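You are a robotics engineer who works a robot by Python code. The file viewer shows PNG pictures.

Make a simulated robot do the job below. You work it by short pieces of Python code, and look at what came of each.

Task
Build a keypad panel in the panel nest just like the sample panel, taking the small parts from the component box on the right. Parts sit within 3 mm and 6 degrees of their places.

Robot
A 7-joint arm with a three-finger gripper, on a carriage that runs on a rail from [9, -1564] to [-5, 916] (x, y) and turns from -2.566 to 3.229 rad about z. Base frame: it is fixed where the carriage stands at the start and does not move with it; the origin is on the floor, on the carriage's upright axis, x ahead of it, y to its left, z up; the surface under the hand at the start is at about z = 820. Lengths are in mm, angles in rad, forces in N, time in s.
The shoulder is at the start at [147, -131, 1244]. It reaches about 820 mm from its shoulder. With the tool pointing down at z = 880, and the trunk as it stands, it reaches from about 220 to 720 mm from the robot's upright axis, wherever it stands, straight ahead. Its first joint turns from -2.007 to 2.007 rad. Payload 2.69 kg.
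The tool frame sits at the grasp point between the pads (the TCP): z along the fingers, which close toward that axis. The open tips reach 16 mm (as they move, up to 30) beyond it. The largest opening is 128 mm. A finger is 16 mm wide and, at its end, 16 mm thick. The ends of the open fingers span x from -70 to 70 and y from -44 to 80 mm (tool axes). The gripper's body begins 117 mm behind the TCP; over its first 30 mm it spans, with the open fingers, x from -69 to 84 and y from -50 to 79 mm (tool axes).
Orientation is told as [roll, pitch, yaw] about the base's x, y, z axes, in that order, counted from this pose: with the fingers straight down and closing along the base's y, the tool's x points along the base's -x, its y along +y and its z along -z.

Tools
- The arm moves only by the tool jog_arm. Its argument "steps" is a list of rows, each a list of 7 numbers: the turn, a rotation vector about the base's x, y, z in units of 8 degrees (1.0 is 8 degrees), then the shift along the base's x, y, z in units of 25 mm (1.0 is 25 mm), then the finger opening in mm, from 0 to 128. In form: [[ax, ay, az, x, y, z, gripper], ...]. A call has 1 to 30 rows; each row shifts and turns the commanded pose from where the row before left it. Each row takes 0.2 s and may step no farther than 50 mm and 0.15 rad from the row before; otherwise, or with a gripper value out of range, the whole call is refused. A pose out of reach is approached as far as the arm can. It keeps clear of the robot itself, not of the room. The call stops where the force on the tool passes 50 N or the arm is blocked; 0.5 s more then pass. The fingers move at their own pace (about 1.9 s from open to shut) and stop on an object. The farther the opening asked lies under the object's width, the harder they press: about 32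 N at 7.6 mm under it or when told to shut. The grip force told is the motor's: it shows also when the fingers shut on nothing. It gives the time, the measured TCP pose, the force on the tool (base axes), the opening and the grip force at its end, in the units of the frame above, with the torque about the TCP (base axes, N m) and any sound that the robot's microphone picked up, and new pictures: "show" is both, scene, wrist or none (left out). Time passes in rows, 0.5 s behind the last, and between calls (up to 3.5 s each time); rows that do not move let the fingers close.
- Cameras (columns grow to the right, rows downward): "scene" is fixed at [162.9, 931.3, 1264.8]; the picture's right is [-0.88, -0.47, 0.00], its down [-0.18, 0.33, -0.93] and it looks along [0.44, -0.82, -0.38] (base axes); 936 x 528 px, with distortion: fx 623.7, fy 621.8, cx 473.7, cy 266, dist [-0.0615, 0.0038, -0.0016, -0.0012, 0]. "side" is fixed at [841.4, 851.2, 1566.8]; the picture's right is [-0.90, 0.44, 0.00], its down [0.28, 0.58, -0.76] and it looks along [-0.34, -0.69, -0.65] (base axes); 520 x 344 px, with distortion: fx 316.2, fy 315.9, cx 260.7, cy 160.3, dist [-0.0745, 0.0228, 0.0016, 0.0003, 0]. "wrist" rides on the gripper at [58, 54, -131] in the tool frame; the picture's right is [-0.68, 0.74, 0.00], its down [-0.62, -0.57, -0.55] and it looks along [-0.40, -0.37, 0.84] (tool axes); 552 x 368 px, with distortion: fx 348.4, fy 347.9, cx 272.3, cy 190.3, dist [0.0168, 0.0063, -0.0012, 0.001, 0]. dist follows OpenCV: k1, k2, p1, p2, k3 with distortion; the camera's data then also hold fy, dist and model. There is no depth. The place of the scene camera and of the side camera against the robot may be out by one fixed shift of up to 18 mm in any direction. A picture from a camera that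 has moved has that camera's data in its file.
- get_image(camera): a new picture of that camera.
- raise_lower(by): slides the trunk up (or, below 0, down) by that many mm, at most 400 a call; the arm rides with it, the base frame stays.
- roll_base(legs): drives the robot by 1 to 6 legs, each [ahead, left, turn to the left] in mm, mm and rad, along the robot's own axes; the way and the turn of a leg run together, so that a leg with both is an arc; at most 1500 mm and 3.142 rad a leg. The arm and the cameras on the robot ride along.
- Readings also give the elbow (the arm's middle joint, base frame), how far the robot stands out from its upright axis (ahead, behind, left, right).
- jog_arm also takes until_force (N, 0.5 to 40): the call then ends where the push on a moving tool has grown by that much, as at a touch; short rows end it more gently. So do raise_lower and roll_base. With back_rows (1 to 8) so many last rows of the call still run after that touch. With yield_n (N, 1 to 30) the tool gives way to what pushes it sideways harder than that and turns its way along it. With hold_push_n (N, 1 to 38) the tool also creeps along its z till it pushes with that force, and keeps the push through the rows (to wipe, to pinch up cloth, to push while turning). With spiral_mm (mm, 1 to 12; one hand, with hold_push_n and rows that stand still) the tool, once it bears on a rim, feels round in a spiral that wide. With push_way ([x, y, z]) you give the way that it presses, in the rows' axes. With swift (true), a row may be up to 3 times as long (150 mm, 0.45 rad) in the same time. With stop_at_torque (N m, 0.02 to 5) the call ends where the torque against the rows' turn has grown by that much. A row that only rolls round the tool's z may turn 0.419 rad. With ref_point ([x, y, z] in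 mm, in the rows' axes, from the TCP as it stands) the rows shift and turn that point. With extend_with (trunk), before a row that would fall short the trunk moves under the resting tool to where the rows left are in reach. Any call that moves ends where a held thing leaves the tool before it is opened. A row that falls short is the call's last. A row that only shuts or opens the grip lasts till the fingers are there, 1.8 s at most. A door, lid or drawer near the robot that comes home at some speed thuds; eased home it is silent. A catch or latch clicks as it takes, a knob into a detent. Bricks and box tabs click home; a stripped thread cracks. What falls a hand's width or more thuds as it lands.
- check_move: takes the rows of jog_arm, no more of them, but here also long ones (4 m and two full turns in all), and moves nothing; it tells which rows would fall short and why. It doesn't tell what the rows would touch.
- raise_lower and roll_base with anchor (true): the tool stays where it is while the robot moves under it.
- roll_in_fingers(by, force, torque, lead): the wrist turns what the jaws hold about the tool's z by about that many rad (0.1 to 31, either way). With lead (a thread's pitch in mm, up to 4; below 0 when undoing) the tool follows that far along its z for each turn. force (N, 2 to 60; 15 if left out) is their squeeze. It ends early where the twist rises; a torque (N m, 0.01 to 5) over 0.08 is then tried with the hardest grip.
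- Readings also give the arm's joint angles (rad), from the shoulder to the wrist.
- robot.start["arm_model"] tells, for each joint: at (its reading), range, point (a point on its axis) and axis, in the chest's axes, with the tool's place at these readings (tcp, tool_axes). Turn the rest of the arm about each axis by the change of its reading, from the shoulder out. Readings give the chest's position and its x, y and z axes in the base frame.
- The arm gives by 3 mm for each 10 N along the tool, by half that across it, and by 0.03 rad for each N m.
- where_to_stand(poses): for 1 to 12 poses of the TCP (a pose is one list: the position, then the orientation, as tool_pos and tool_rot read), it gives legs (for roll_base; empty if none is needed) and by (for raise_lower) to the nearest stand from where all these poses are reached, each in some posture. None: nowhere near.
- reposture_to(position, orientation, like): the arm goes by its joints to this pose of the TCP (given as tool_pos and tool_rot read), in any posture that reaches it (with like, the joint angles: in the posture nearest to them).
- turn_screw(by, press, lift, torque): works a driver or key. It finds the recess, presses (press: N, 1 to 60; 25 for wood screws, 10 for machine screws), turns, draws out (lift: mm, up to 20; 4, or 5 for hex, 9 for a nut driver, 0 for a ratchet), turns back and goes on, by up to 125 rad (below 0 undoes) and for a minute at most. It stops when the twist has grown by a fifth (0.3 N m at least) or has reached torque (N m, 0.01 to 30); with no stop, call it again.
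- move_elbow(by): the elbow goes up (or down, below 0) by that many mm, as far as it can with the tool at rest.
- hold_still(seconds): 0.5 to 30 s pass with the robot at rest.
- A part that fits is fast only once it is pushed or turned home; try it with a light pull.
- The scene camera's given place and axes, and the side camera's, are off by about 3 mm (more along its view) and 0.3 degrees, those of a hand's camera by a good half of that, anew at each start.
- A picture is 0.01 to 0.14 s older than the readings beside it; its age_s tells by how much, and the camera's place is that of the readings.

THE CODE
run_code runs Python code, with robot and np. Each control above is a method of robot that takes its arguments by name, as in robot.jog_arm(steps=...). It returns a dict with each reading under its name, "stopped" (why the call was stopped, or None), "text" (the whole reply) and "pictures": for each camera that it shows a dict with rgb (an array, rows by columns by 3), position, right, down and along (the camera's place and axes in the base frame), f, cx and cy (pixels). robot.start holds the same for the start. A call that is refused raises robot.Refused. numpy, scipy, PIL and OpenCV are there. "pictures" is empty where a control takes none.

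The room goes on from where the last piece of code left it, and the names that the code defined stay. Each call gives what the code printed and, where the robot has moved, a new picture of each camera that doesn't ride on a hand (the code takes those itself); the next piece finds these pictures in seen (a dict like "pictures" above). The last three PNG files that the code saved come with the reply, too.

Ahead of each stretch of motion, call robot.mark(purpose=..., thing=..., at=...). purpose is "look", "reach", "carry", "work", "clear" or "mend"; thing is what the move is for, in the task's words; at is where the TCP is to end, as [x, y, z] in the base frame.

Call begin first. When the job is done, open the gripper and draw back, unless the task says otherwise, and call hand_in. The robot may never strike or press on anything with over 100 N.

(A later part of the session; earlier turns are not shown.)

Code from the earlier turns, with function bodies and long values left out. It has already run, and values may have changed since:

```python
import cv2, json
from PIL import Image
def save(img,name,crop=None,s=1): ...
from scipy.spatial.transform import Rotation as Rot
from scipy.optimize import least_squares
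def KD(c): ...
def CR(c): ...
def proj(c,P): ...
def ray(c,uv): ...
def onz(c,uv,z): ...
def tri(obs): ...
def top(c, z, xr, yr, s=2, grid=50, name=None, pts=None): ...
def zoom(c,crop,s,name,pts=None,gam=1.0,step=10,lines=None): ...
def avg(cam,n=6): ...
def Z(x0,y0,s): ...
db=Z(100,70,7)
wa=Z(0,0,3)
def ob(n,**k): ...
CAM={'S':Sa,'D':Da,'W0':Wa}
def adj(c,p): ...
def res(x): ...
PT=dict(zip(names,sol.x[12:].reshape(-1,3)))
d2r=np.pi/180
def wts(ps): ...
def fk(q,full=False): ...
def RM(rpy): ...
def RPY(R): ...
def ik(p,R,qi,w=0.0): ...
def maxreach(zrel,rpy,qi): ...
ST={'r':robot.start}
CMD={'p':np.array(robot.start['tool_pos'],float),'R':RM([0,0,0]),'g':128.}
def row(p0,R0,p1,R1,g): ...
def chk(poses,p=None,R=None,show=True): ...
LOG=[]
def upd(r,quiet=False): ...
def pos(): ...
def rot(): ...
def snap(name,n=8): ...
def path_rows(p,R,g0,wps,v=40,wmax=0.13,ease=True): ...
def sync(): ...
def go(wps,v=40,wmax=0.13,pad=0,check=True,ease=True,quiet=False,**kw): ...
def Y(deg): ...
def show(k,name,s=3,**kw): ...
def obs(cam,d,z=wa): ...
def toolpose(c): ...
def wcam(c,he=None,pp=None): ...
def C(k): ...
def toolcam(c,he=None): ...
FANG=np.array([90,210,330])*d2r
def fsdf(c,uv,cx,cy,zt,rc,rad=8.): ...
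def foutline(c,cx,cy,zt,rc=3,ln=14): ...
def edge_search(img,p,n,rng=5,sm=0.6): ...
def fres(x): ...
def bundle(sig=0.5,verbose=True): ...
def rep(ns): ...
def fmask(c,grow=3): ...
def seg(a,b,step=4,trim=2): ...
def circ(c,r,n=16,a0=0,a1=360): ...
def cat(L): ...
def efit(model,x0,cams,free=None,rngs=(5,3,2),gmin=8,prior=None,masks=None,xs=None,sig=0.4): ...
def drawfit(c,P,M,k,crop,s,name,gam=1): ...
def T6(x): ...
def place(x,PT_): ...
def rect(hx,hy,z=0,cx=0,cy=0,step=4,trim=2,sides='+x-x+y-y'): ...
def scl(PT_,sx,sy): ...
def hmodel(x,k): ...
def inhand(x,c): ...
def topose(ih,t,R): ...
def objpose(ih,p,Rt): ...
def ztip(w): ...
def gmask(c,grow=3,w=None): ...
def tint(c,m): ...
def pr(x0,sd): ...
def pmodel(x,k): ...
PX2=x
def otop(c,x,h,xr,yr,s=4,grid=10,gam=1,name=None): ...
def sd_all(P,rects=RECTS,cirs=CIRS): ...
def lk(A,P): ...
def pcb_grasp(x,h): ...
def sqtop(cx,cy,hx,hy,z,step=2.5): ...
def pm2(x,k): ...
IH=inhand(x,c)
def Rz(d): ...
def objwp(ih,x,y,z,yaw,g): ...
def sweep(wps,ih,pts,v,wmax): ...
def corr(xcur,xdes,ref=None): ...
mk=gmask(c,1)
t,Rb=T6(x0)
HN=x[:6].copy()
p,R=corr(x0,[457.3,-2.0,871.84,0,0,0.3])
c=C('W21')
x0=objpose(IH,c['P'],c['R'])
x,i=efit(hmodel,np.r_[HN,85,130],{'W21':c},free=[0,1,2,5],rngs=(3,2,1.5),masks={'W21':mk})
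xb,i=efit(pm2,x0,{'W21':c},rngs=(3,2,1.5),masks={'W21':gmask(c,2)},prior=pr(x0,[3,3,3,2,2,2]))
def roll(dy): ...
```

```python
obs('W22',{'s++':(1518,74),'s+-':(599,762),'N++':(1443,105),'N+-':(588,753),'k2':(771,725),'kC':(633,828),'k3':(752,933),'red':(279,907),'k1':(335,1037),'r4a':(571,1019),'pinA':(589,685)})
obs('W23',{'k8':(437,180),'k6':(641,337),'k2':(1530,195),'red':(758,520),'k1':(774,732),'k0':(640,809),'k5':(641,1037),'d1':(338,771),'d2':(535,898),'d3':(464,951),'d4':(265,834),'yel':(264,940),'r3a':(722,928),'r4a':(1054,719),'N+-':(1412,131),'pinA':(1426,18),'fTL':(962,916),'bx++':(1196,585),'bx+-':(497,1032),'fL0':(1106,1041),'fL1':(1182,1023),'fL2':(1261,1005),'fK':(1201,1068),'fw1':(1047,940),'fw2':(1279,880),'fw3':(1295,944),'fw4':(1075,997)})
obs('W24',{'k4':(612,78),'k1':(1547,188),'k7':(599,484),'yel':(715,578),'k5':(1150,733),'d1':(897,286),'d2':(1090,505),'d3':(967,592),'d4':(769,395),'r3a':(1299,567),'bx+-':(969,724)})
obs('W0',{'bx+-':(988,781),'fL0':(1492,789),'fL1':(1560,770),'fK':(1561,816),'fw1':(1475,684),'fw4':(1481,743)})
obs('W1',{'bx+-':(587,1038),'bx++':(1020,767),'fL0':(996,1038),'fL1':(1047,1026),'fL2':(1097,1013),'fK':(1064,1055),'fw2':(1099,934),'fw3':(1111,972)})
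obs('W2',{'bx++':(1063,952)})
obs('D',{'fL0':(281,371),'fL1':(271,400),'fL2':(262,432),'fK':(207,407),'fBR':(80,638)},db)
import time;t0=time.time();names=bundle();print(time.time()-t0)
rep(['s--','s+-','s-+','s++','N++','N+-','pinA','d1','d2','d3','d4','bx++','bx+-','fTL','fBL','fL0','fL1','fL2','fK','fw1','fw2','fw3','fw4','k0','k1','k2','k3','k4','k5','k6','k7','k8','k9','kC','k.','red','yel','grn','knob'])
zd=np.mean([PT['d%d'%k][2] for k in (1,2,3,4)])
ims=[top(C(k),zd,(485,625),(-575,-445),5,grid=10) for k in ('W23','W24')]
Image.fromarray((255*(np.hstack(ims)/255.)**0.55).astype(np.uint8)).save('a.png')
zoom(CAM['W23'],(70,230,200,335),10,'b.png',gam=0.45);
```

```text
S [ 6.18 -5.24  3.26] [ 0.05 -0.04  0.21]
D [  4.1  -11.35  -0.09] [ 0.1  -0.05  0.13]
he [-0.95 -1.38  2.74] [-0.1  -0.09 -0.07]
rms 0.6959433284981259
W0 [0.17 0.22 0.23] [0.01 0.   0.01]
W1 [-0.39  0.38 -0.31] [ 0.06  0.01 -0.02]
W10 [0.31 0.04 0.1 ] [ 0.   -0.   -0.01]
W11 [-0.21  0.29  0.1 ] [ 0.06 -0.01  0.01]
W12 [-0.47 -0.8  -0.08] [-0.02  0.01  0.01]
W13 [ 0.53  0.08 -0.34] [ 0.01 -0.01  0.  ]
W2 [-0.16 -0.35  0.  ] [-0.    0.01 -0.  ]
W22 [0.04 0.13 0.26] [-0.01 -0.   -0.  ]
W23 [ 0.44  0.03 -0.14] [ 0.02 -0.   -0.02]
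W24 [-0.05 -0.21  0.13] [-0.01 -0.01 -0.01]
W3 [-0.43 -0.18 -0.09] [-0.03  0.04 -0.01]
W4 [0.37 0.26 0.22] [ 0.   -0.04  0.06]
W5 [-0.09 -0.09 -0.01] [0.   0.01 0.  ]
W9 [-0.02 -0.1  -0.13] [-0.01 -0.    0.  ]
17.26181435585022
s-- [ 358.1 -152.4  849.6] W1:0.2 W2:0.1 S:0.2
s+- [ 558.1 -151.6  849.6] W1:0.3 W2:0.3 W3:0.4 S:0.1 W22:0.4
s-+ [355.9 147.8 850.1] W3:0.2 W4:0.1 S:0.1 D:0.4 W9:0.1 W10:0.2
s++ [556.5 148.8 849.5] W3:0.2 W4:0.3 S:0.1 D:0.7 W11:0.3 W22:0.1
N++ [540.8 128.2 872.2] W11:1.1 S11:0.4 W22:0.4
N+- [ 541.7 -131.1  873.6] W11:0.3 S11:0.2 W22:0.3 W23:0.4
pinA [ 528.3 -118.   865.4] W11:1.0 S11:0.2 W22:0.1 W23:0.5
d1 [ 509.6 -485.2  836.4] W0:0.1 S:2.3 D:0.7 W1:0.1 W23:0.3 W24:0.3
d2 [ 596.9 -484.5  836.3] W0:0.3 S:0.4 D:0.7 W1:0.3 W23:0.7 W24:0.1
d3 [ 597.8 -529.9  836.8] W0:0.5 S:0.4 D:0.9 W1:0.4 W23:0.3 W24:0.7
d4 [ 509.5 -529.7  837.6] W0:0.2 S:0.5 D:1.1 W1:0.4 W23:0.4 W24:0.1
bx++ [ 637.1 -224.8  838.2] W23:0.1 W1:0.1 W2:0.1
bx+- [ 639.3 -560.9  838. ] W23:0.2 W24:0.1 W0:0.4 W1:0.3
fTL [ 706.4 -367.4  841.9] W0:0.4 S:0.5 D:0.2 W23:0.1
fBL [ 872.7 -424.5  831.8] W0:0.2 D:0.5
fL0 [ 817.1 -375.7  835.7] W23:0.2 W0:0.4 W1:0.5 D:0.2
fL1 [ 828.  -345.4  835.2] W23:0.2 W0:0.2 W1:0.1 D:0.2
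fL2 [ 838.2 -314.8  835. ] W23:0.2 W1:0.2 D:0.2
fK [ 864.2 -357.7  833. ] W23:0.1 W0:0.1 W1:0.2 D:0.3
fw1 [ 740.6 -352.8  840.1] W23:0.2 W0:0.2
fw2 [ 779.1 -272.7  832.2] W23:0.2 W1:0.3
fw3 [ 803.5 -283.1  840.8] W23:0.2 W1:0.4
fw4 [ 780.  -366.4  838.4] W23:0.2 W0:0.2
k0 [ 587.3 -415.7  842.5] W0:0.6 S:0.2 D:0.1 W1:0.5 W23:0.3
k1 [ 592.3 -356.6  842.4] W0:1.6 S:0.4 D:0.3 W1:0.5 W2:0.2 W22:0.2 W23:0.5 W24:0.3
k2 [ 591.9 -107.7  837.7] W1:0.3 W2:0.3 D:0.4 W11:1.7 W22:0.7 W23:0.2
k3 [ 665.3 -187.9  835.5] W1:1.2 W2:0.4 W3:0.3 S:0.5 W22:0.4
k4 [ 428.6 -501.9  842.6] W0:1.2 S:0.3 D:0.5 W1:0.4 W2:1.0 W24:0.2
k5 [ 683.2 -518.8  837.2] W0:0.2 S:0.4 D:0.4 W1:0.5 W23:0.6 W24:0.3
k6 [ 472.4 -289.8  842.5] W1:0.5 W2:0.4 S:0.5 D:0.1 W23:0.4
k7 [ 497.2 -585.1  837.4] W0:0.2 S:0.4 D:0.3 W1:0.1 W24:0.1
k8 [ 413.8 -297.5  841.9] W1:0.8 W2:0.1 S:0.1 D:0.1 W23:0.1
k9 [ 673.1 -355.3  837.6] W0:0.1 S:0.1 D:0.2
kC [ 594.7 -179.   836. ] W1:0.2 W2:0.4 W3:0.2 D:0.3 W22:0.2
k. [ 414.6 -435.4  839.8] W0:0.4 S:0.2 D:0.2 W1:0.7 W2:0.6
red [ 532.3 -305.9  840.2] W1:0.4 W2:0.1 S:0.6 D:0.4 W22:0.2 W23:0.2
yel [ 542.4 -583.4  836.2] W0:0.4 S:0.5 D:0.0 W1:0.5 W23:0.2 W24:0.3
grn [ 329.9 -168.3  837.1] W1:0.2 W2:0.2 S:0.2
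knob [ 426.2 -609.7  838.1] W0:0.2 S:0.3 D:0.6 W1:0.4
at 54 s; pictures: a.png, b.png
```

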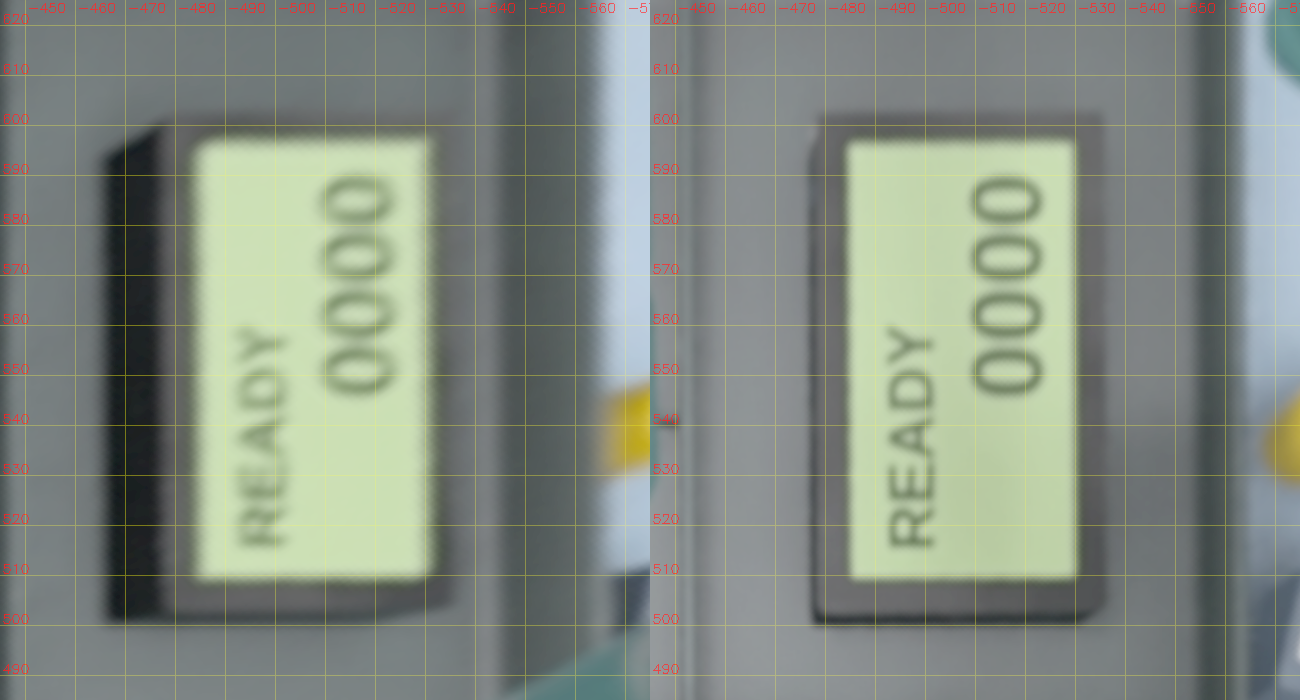

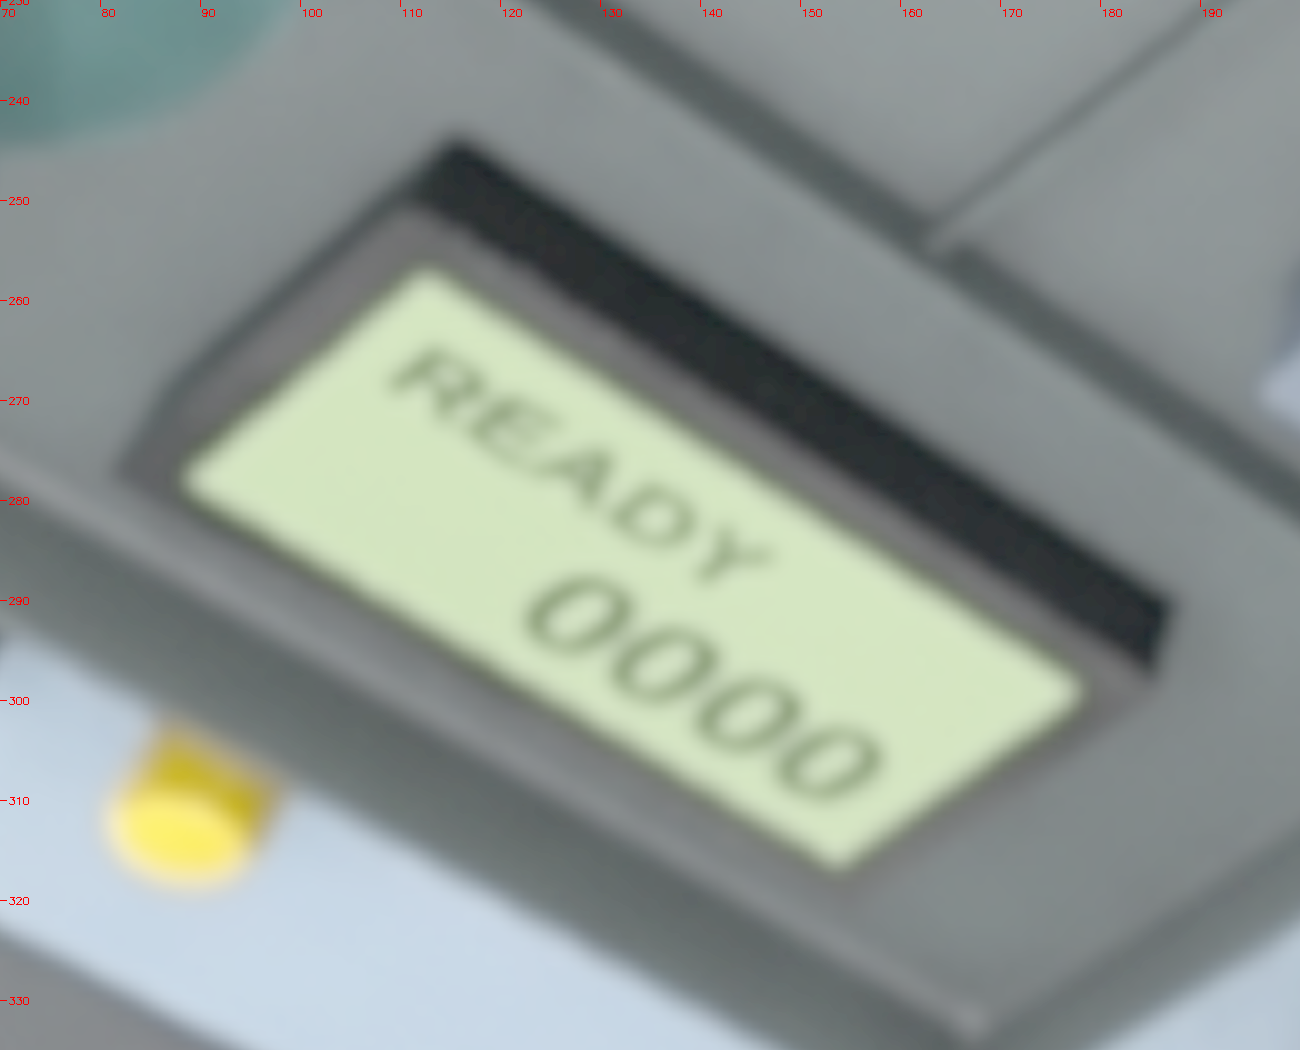

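```python
print(ST['r']['clock'],pos(),CMD['p'],CMD['g'])
DG=rect(22.9,44,0,step=3,trim=3)
def dm(x,k): return place(x,DG)
cams={k:C(k) for k in ('W0','W1','W23','W24')}
x,i=efit(dm,[553.4,-507.3,836.7,0,0,90.3],cams,free=[0,1,2,5],rngs=(3,2,1.5),masks={k:gmask(c,2) for k,c in cams.items()},gmin=15);print('display',x,i['sd'],i['med'],i['n']);DX=x
# header and switches in the board frame, from the close pictures
BP={}
for k,x0 in (('W13',PX2[:6]),('W14',PX2[:6]),('W12',PX2[:6]),('W17',None),('W22',[457.4,-2.3,858.6,0,0,0.3])):
    c=C(k)
    if x0 is None: x0=objpose(IH,c['P'],c['R'])
    x,i=efit(pm2,x0,{k:c},rngs=(3,2,1.5),masks={k:gmask(c,2)},prior=pr(x0,[2,2,2,.2,.2,.3]));BP[k]=x;print(k,x,i['med'])
cams={k:C(k) for k in BP};MK={k:gmask(c,2) for k,c in cams.items()}
HD=rect(3,20,0,step=1.5,trim=1)
def hd(x,k): return place(BP[k],(HD[0]*[x[3]/3,x[4]/20,1]+x[:3],HD[1]))
x,i=efit(hd,[40,65,5,3,20],cams,rngs=(2,1.5,1),masks=MK,gmin=4);print('header',x,i['sd'],i['med'],i['n'])
a=otop(cams['W22'],BP['W22'],x[2],(0,90),(0,135),6,gam=0.7);b=otop(cams['W17'],BP['W17'],x[2],(0,90),(0,135),6,gam=0.7)
Image.fromarray(np.hstack([a,b])).save('a.png')
x,i=efit(hmodel,np.r_[HN,85,130],{'W22':cams['W22']},free=[0,1,2,5],rngs=(3,2,1.5),masks=MK);print('housing',x,i['sd'],i['med'],i['n'])
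# the sample: depth of the display under the face
zoom(CAM['S'],(385,175,450,235),18,'b.png');
```

```text
53.9 [ 491.3 -494.7  972.2] [ 493.2 -495.6  975.7] 98
display [ 553.42 -507.65  836.5     0.      0.     90.3 ] [0.09 0.07 0.1  0.11] 0.1653229183701986 332
W13 [731.94 316.93 829.53   2.2    3.16 122.73] 0.05428655905236708
W14 [732.35 316.55 829.92   2.22   3.2  122.72] 0.0631666837772247
W12 [731.92 316.76 830.07   2.2    3.53 122.74] 0.08500592580359495
W17 [705.83 317.67 885.51   2.19   3.2  122.38] 0.050315079869067726
W22 [456.68  -2.21 858.29  -0.11  -0.11   0.27] 0.09070316929772423
header [40.02 64.31  5.95  3.04 20.05] [0.11 0.06 0.2  0.03 0.07] 0.1111704756180091 174
housing [456.55  -2.62 874.12   0.     0.     0.3   85.   130.  ] [0.05 0.09 0.09 0.04] 0.1127602225303443 109
at 54 s; pictures: a.png, b.png
```

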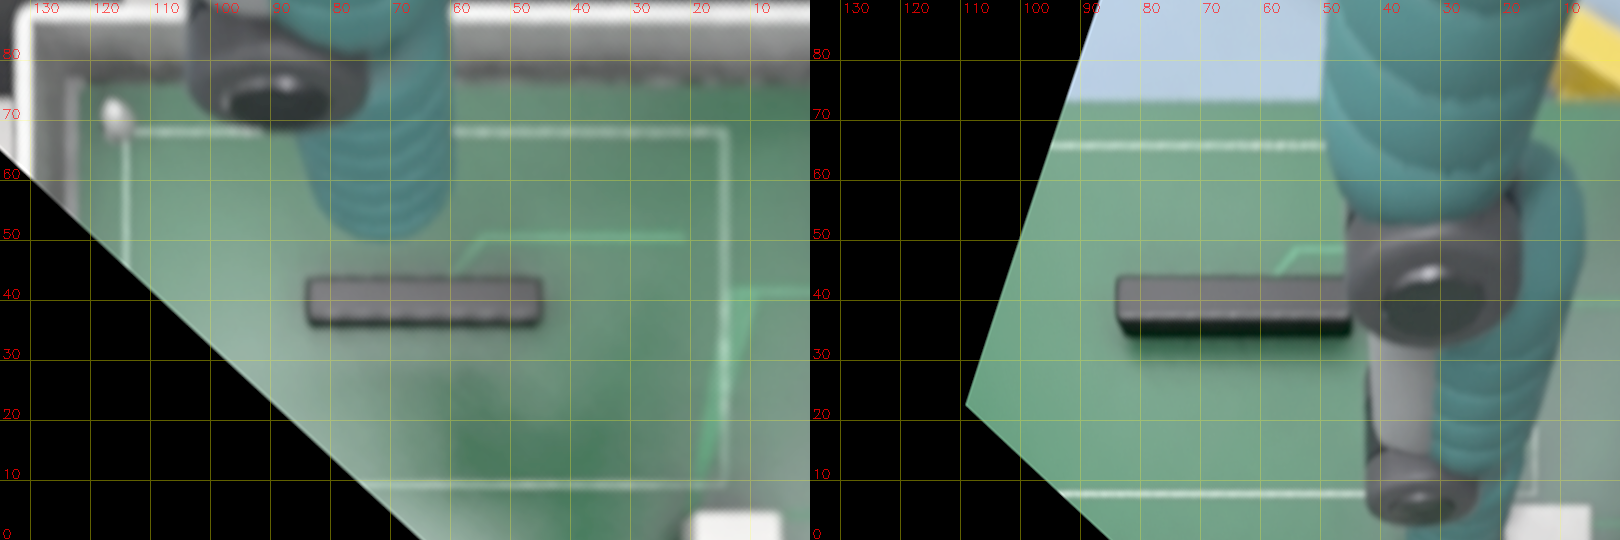

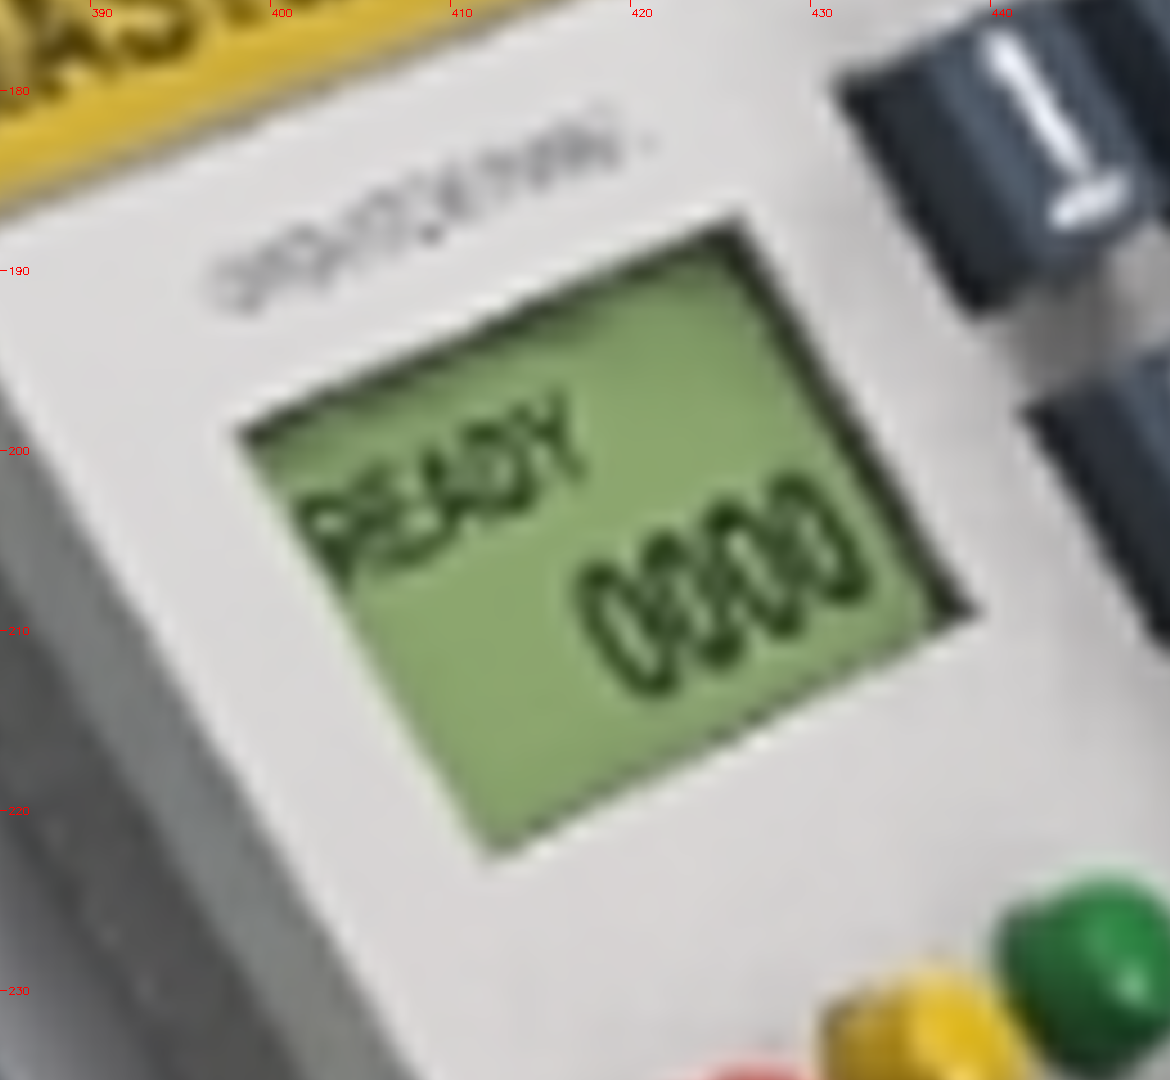

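```python
def fit_tip(k):
    c=toolcam(CAM[k]);w_=CAM[k]['w'];r_=w_/2+8;E=[]
    for f in range(3):
        p,n=foutline(c,r_*np.cos(FANG[f]),r_*np.sin(FANG[f]),ztip(w_),2.25,ln=8)
        e,g,d=edge_search(CAM[k]['rgb'],p,n,3);E.append(e[g>12])
    f=lambda x:np.concatenate([fsdf(c,e,(r_+x[1])*np.cos(FANG[j]),(r_+x[1])*np.sin(FANG[j]),x[0],2.25,7.83) for j,e in enumerate(E) if len(e)])/0.3
    s=least_squares(f,[ztip(w_),0],loss='cauchy');return w_,round(ztip(w_),2),s.x,np.median(abs(s.fun))*.3
for k in ('W5','W9','W12','W14','W22','W3'): print(k,fit_tip(k))
sync()
DGP=np.array([553.5,-520.0])
robot.mark(purpose='reach',thing='display',at=[553.5,-520,859])
go([([548,-517,900],Y(0.3),92),([*DGP,878],Y(0.3),92)],v=25,pad=1)
snap('W25');c=C('W25')
x,i=efit(dm,DX,{'W25':c},free=[0,1,2,5],rngs=(5,2,1.5),masks={'W25':gmask(c,2)},gmin=15);print('display',x,i['sd'],i['med'],i['n'],'tool',c['P'],RPY(c['R'])/d2r)
drawfit(c,dm(x,0)[0],i['M'],'W25',(0,0,552,368),2.5,'a.png');
_=top(c,838,(490,615),(-575,-445),6,grid=10,name='b.png')
```

```text
W5 (24.5, np.float64(28.74), array([29.82,  0.05]), np.float64(0.056648450268547146))
W9 (8.6, np.float64(26.55), array([29.01, -0.59]), np.float64(0.11606934899336308))
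W12 (100.0, np.float64(24.6), array([25.05,  0.19]), np.float64(0.07617387370367235))
W14 (72.2, np.float64(28.94), array([29.66,  0.07]), np.float64(0.07495131096932983))
W22 (98.2, np.float64(25.0), array([25.39,  0.45]), np.float64(0.08258077906484451))
W3 (127.9, np.float64(15.99), array([16.93,  0.4 ]), np.float64(0.06323065352687074))
t 55.7 pos [557.2, -519.6, 877.3] rpy [-0.23  0.17  0.46] F [-0.7, -0.5, -0.4] T [0.0, -0.02, -0.02] w 91.7 gf 0.0 stop None
   > joints allow a turn about the tool's z of: [3.665, -2.269]
    err [ 3.7  0.4 -0.7] [-0.23  0.17  0.16] q [1.152, -0.74, 1.035, 1.185, -0.297, 1.082, -0.71] chest z 1154.8
display [ 554.91 -508.26  831.31    0.      0.     90.29] [0.05 0.06 0.23 0.07] 0.050701001879150734 70 tool [ 555.8  -519.52  877.64] [-0.15  0.15  0.49]
at 56 s; pictures: scene, side, a.png, b.png
```

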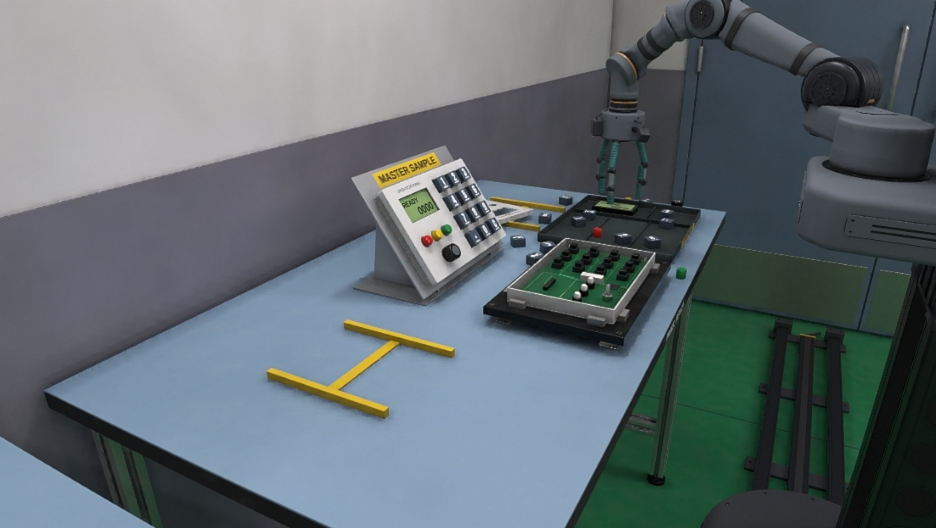

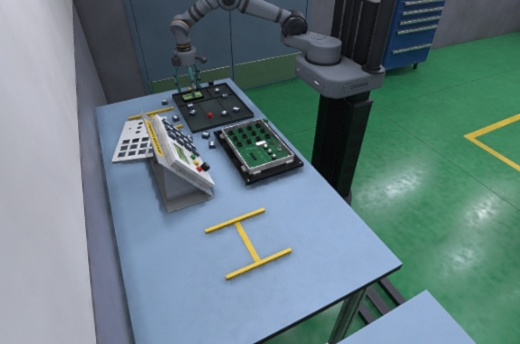

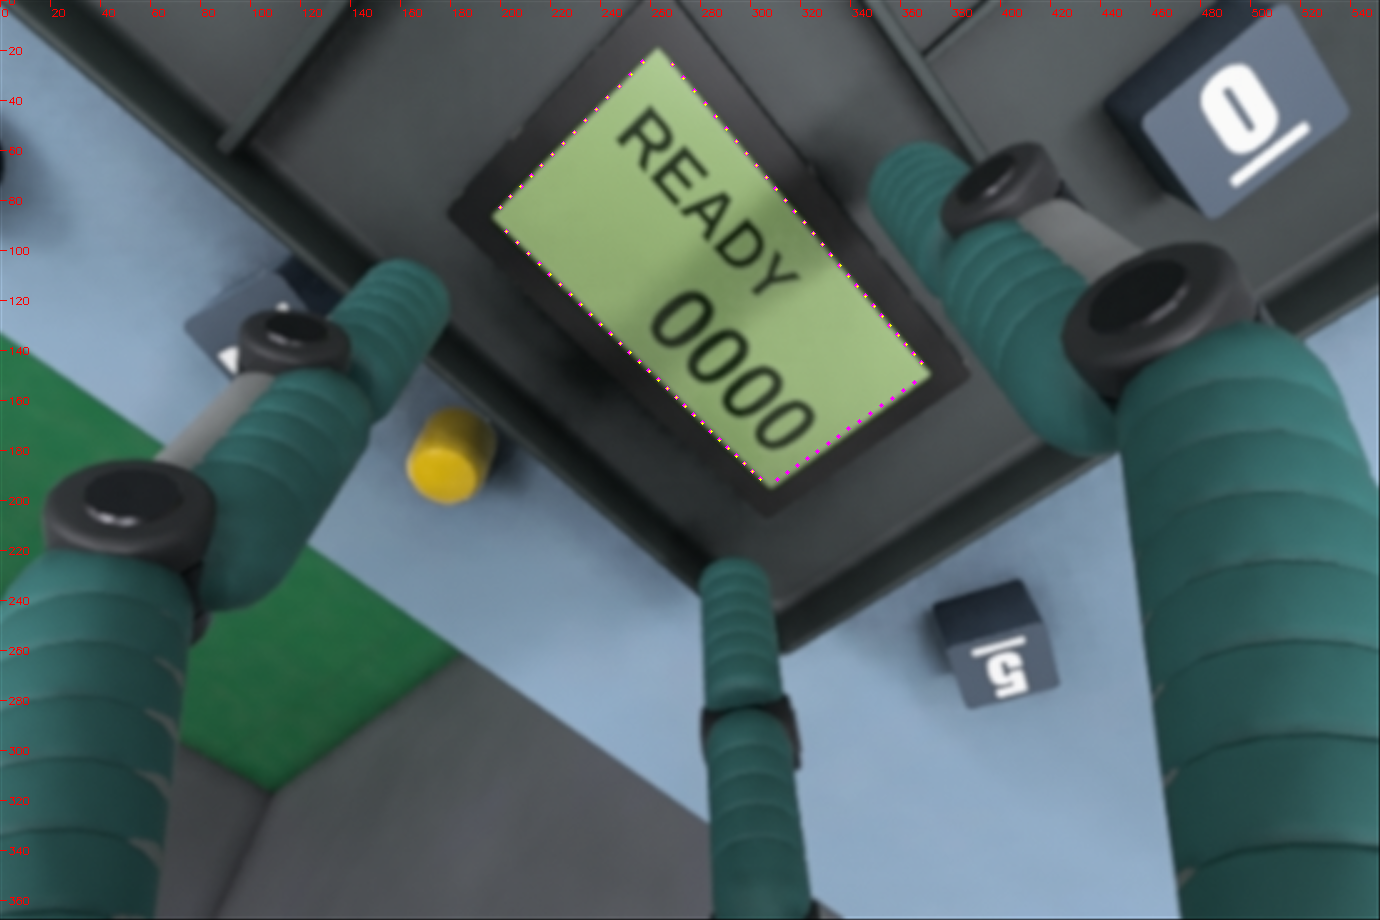

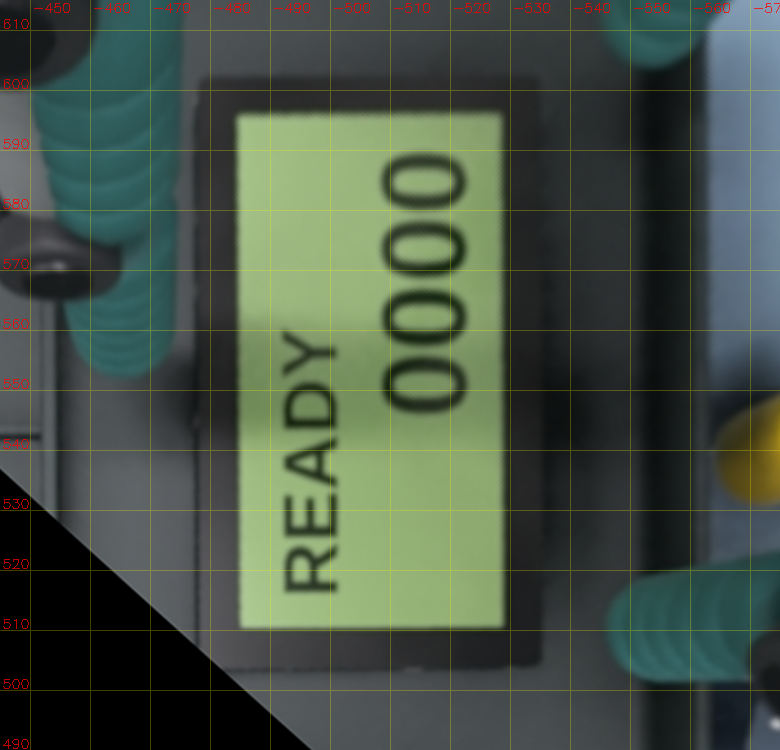

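```python
def ztip(w):
    L=62.;r=w/2+8
    return 30.6-(L-np.sqrt(L*L-(r-32.7)**2))+max(0,30-w)*0.04
def dm2(x,k): return place(x,scl(DG,x[6]/22.9,x[7]/44))
cams={k:C(k) for k in ('W1','W23','W24','W25')}
x,i=efit(dm2,np.r_[DX,22.3,43.3],cams,free=[0,1,2,5,6,7],rngs=(3,2,1.5),masks={k:gmask(c,2) for k,c in cams.items()},gmin=15);print('display',x,i['sd'],i['med'],i['n'])
x1,i=efit(dm2,x,{'W25':cams['W25']},free=[0,1,5,6,7],rngs=(3,2,1.5),masks={'W25':gmask(c,2)},gmin=15);print('display',x1,i['sd'],i['med'],i['n'])
DF=rect(29,50,0,step=3,trim=3)
def df(x,k): return place(x,scl(DF,x[6]/29,x[7]/50))
x2,i=efit(df,np.r_[x[:2],835.8,x[3:6],29,50],{k:cams[k] for k in('W24','W25')},free=[0,1,2,6,7],rngs=(2,1.5),masks={k:gmask(c,2) for k,c in cams.items()},gmin=3);print('frame',x2,i['sd'],i['med'],i['n'])
```

```text
display [ 553.08 -507.26  836.86    0.      0.     90.36   22.48   43.63] [0.07 0.05 0.11 0.06 0.04 0.05] 0.12537979324579168 312
display [ 553.62 -506.97  836.86    0.      0.     90.29   22.18   43.14] [0.04 0.03 0.07 0.03 0.04] 0.04368656850858277 84
frame [ 554.23 -507.76  833.45    0.      0.     90.36   29.39   50.96] [0.2  0.12 0.51 0.09 0.13] 0.199684225780358 137
at 56 s; pictures: none, as the robot has not moved
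```

```python
DG=rect(22.1,43.1,0,step=3,trim=3)
go([(CMD['p']+[-2.1,0.2,-17.9],None,92)],v=7,until_force=6,quiet=True)
snap('W26');c=C('W26')
x,i=efit(dm,x1[:6],{'W26':c},free=[0,1,2,5],rngs=(5,2,1.5),masks={'W26':gmask(c,2)},gmin=15);print('display',x,i['sd'],i['med'],i['n'],'tool',c['P'],RPY(c['R'])/d2r,ST['r']['stopped'])
ih=inhand(x,c);print(ih[0],'tips below green top',ztip(83)-ih[0][2])
drawfit(c,dm(x,0)[0],i['M'],'W26',(0,0,552,368),2,'a.png');
```

```text
display [ 552.51 -506.65  836.97    0.      0.     90.33] [0.06 0.04 0.12 0.07] 0.09125088654071849 80 tool [ 552.1  -520.32  858.86] [-0.24  0.21  0.51] None
[-0.61 13.75 21.83] tips below green top 6.45405769133378
at 57 s; pictures: scene, side, a.png
```

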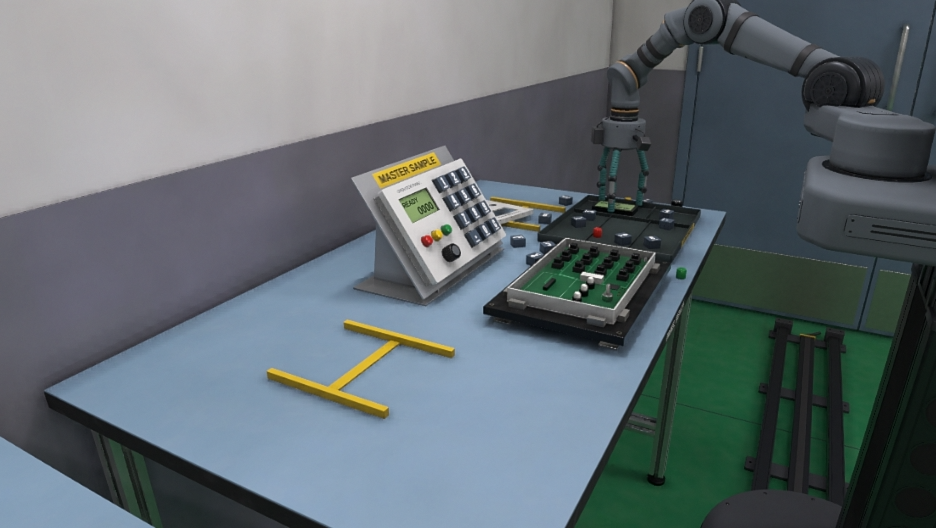

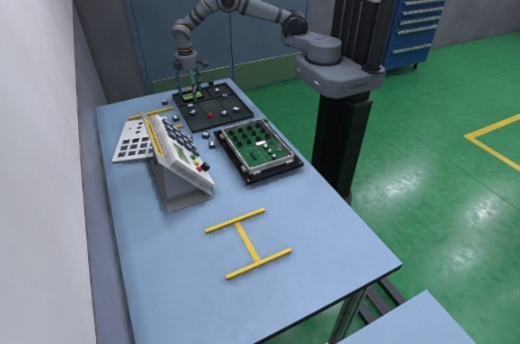

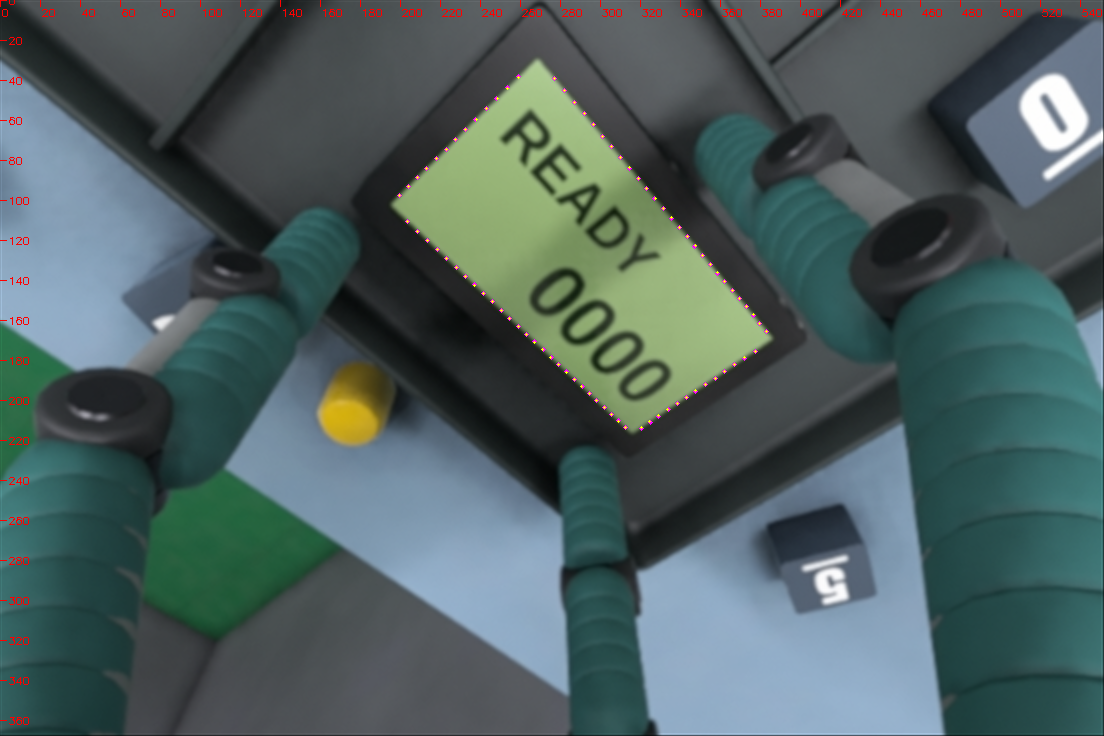

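```python
go([(CMD['p']+[0.3,1.0,1.4],None,88)],check=False,quiet=True)
go([(CMD['p'],None,73)],pad=1,check=False)
snap('W27');c=C('W27')
x,i=efit(dm,x,{'W27':c},free=[0,1,2,5],rngs=(5,2,1.5),masks={'W27':gmask(c,2)},gmin=15);print('display',x,i['sd'],i['med'],i['n'],'tool',c['P'])
IH=inhand(x,c);print(IH[0],'tips below green top',ztip(c['w'])-IH[0][2])
if ST['r']['grasp_force']>10 and c['w']>76:
    robot.mark(purpose='carry',thing='display',at=[484.5,62,902])
    go([(CMD['p']+[0,0,25],None,73),(CMD['p']+[-3,25,70],None,73)],v=20,pad=1)
    snap('W28');c=C('W28');x0=objpose(IH,c['P'],c['R'])
    x,i=efit(dm,x0,{'W28':c},rngs=(5,2,1.5),masks={'W28':gmask(c,2)},gmin=15,prior=pr(x0,[3,3,3,1,1,1]));print('slip',x-x0,i['sd'],i['med'],i['n'])
    drawfit(c,dm(x,0)[0],i['M'],'W28',(0,0,552,368),2,'a.png');
```

```text
t 59.0 pos [553.4, -519.3, 860.6] rpy [ 0.   -0.17  0.57] F [0.9, 0.0, 0.7] T [-0.02, 0.01, 0.02] w 82.3 gf 27.4 stop None
   > mean force: [0.01, -0.1, 0.17]
   > joints allow a turn about the tool's z of: [3.665, -2.269]
    err [ 1.7 -0.5 -0.9] [ 0.   -0.17  0.27] q [1.168, -0.754, 1.063, 1.204, -0.272, 1.021, -0.693] chest z 1154.8
display [ 553.51 -505.95  836.74    0.      0.     90.55] [0.05 0.05 0.13 0.08] 0.06930789559727217 72 tool [ 553.37 -518.49  860.49]
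[-0.22 12.53 23.76] tips below green top 4.6186542291935595
t 60.8 pos [549.6, -493.9, 930.4] rpy [ 0.   -0.17  0.57] F [0.6, 0.2, -0.7] T [0.03, 0.02, -0.02] w 82.3 gf 27.8 stop None
   > joints allow a turn about the tool's z of: [3.665, -2.269]
    err [ 0.9 -0.1 -1.1] [ 0.   -0.17  0.27] q [1.196, -0.838, 0.895, 1.253, -0.318, 1.162, -0.684] chest z 1155.4
slip [-0.01  0.03  0.09  0.17  0.1  -0.03] [0.06 0.06 0.25 0.25 0.36 0.09] 0.0467174947400594 78
at 61 s; pictures: scene, side, a.png
```

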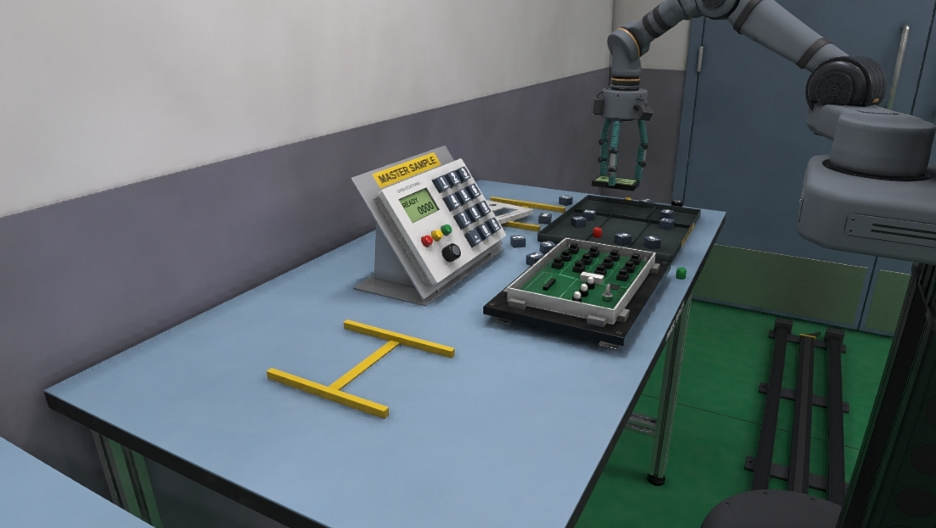

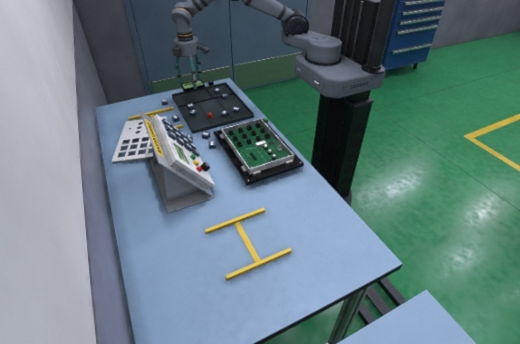

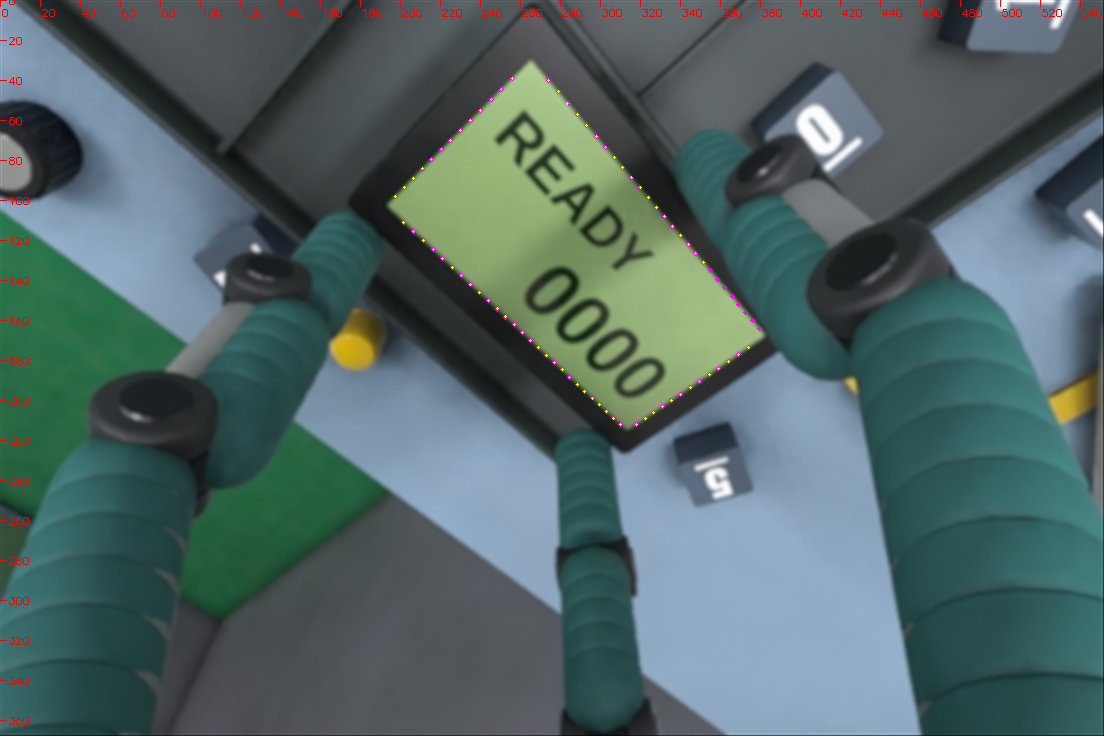

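```python
BN=np.array([457.0,-2.3,858.5,0,0,0.28])
def bpt(X,Y,Z=0,B=None):
    t,R=T6(BN if B is None else B);return t+R@np.array([X,Y,Z],float)
Rd=Rz(0.28)@Rot.from_euler('y',-2.5,degrees=True).as_matrix()
ph,Rh=topose(IH,bpt(40,64.3,31),Rd)
go([([520,-250,950],Y(-35),73),([490,10,940],Y(-85),73),(ph,Rh,73)],v=40,wmax=0.13,pad=1)
snap('W29');c=C('W29');xd=objpose(IH,c['P'],c['R'])
xd1,i=efit(dm,xd,{'W29':c},free=[0,1,2,5],rngs=(5,2,1.5),masks={'W29':gmask(c,2)},gmin=15);print('display',xd1,xd1-xd,i['sd'],i['med'],i['n'])
AS=cat([rect(85,130,15.3),sqtop(-14,13.2,18.1,7.1,11),rect(78.2,123.5,0)])
def am(x,k): return place(x,AS)
def polymask(c,P,m=None,grow=2):
    mm=np.zeros(c['rgb'].shape[:2],np.uint8);uv=proj(c,P);uv=uv[np.isfinite(uv).all(1)]
    cv2.fillConvexPoly(mm,cv2.convexHull(np.clip(uv,-2000,2000).round().astype(np.int32)),1);mm=cv2.dilate(mm,np.ones((2*grow+1,)*2,np.uint8))>0
    return mm if m is None else mm|m
def boxpts(x,hx,hy,z0,z1): 
    t,R=T6(x);return np.array([[a*hx,b*hy,z] for a in(-1,1) for b in(-1,1) for z in(z0,z1)])@R.T+t
mk=polymask(c,boxpts(xd1,29,50,-12,0),gmask(c,2))
xb,i=efit(am,BN,{'W29':c},rngs=(4,2,1.5),masks={'W29':mk},prior=pr(BN,[2,2,1,.1,.1,.2]));print('board',xb,i['sd'],i['med'],i['n'])
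t,R=T6(xb);print('display in board frame',R.T@(xd1[:3]-t),xd1[3:]-xb[3:])
drawfit(c,np.vstack([am(xb,0)[0],dm(xd1,0)[0]]),i['M'],'W29',(0,0,552,368),3,'a.png');
CAM['S29'],_=avg('scene',2);zoom(CAM['S29'],(490,220,670,340),8,'b.png',gam=0.7);
```

```text
t 64.4 pos [483.9, 62.8, 909.6] rpy [  2.46   0.06 -89.44] F [0.0, 0.4, -0.6] T [0.01, 0.02, 0.02] w 82.3 gf 27.3 stop None
   > joints allow a turn about the tool's z of: [0.873, -5.236]
    err [ 0.78  0.41 -3.09] [0.16 0.06 0.27] q [0.663, -1.538, 0.881, 1.36, -0.314, 1.016, 2.192] chest z 1150.4
display [497.29  61.81 886.45   0.15  -2.48   0.5 ] [-0.02 -0.06 -0.18  0.    0.   -0.03] [0.04 0.05 0.12 0.08] 0.03892932900010914 72
board [457.59  -2.43 858.9   -0.22  -0.22   0.23] [0.08 0.03 0.16 0.05 0.17 0.04] 0.13505316687026792 161
display in board frame [40.07 63.97 27.64] [ 0.37 -2.25  0.27]
at 64 s; pictures: scene, side, a.png, b.png
```

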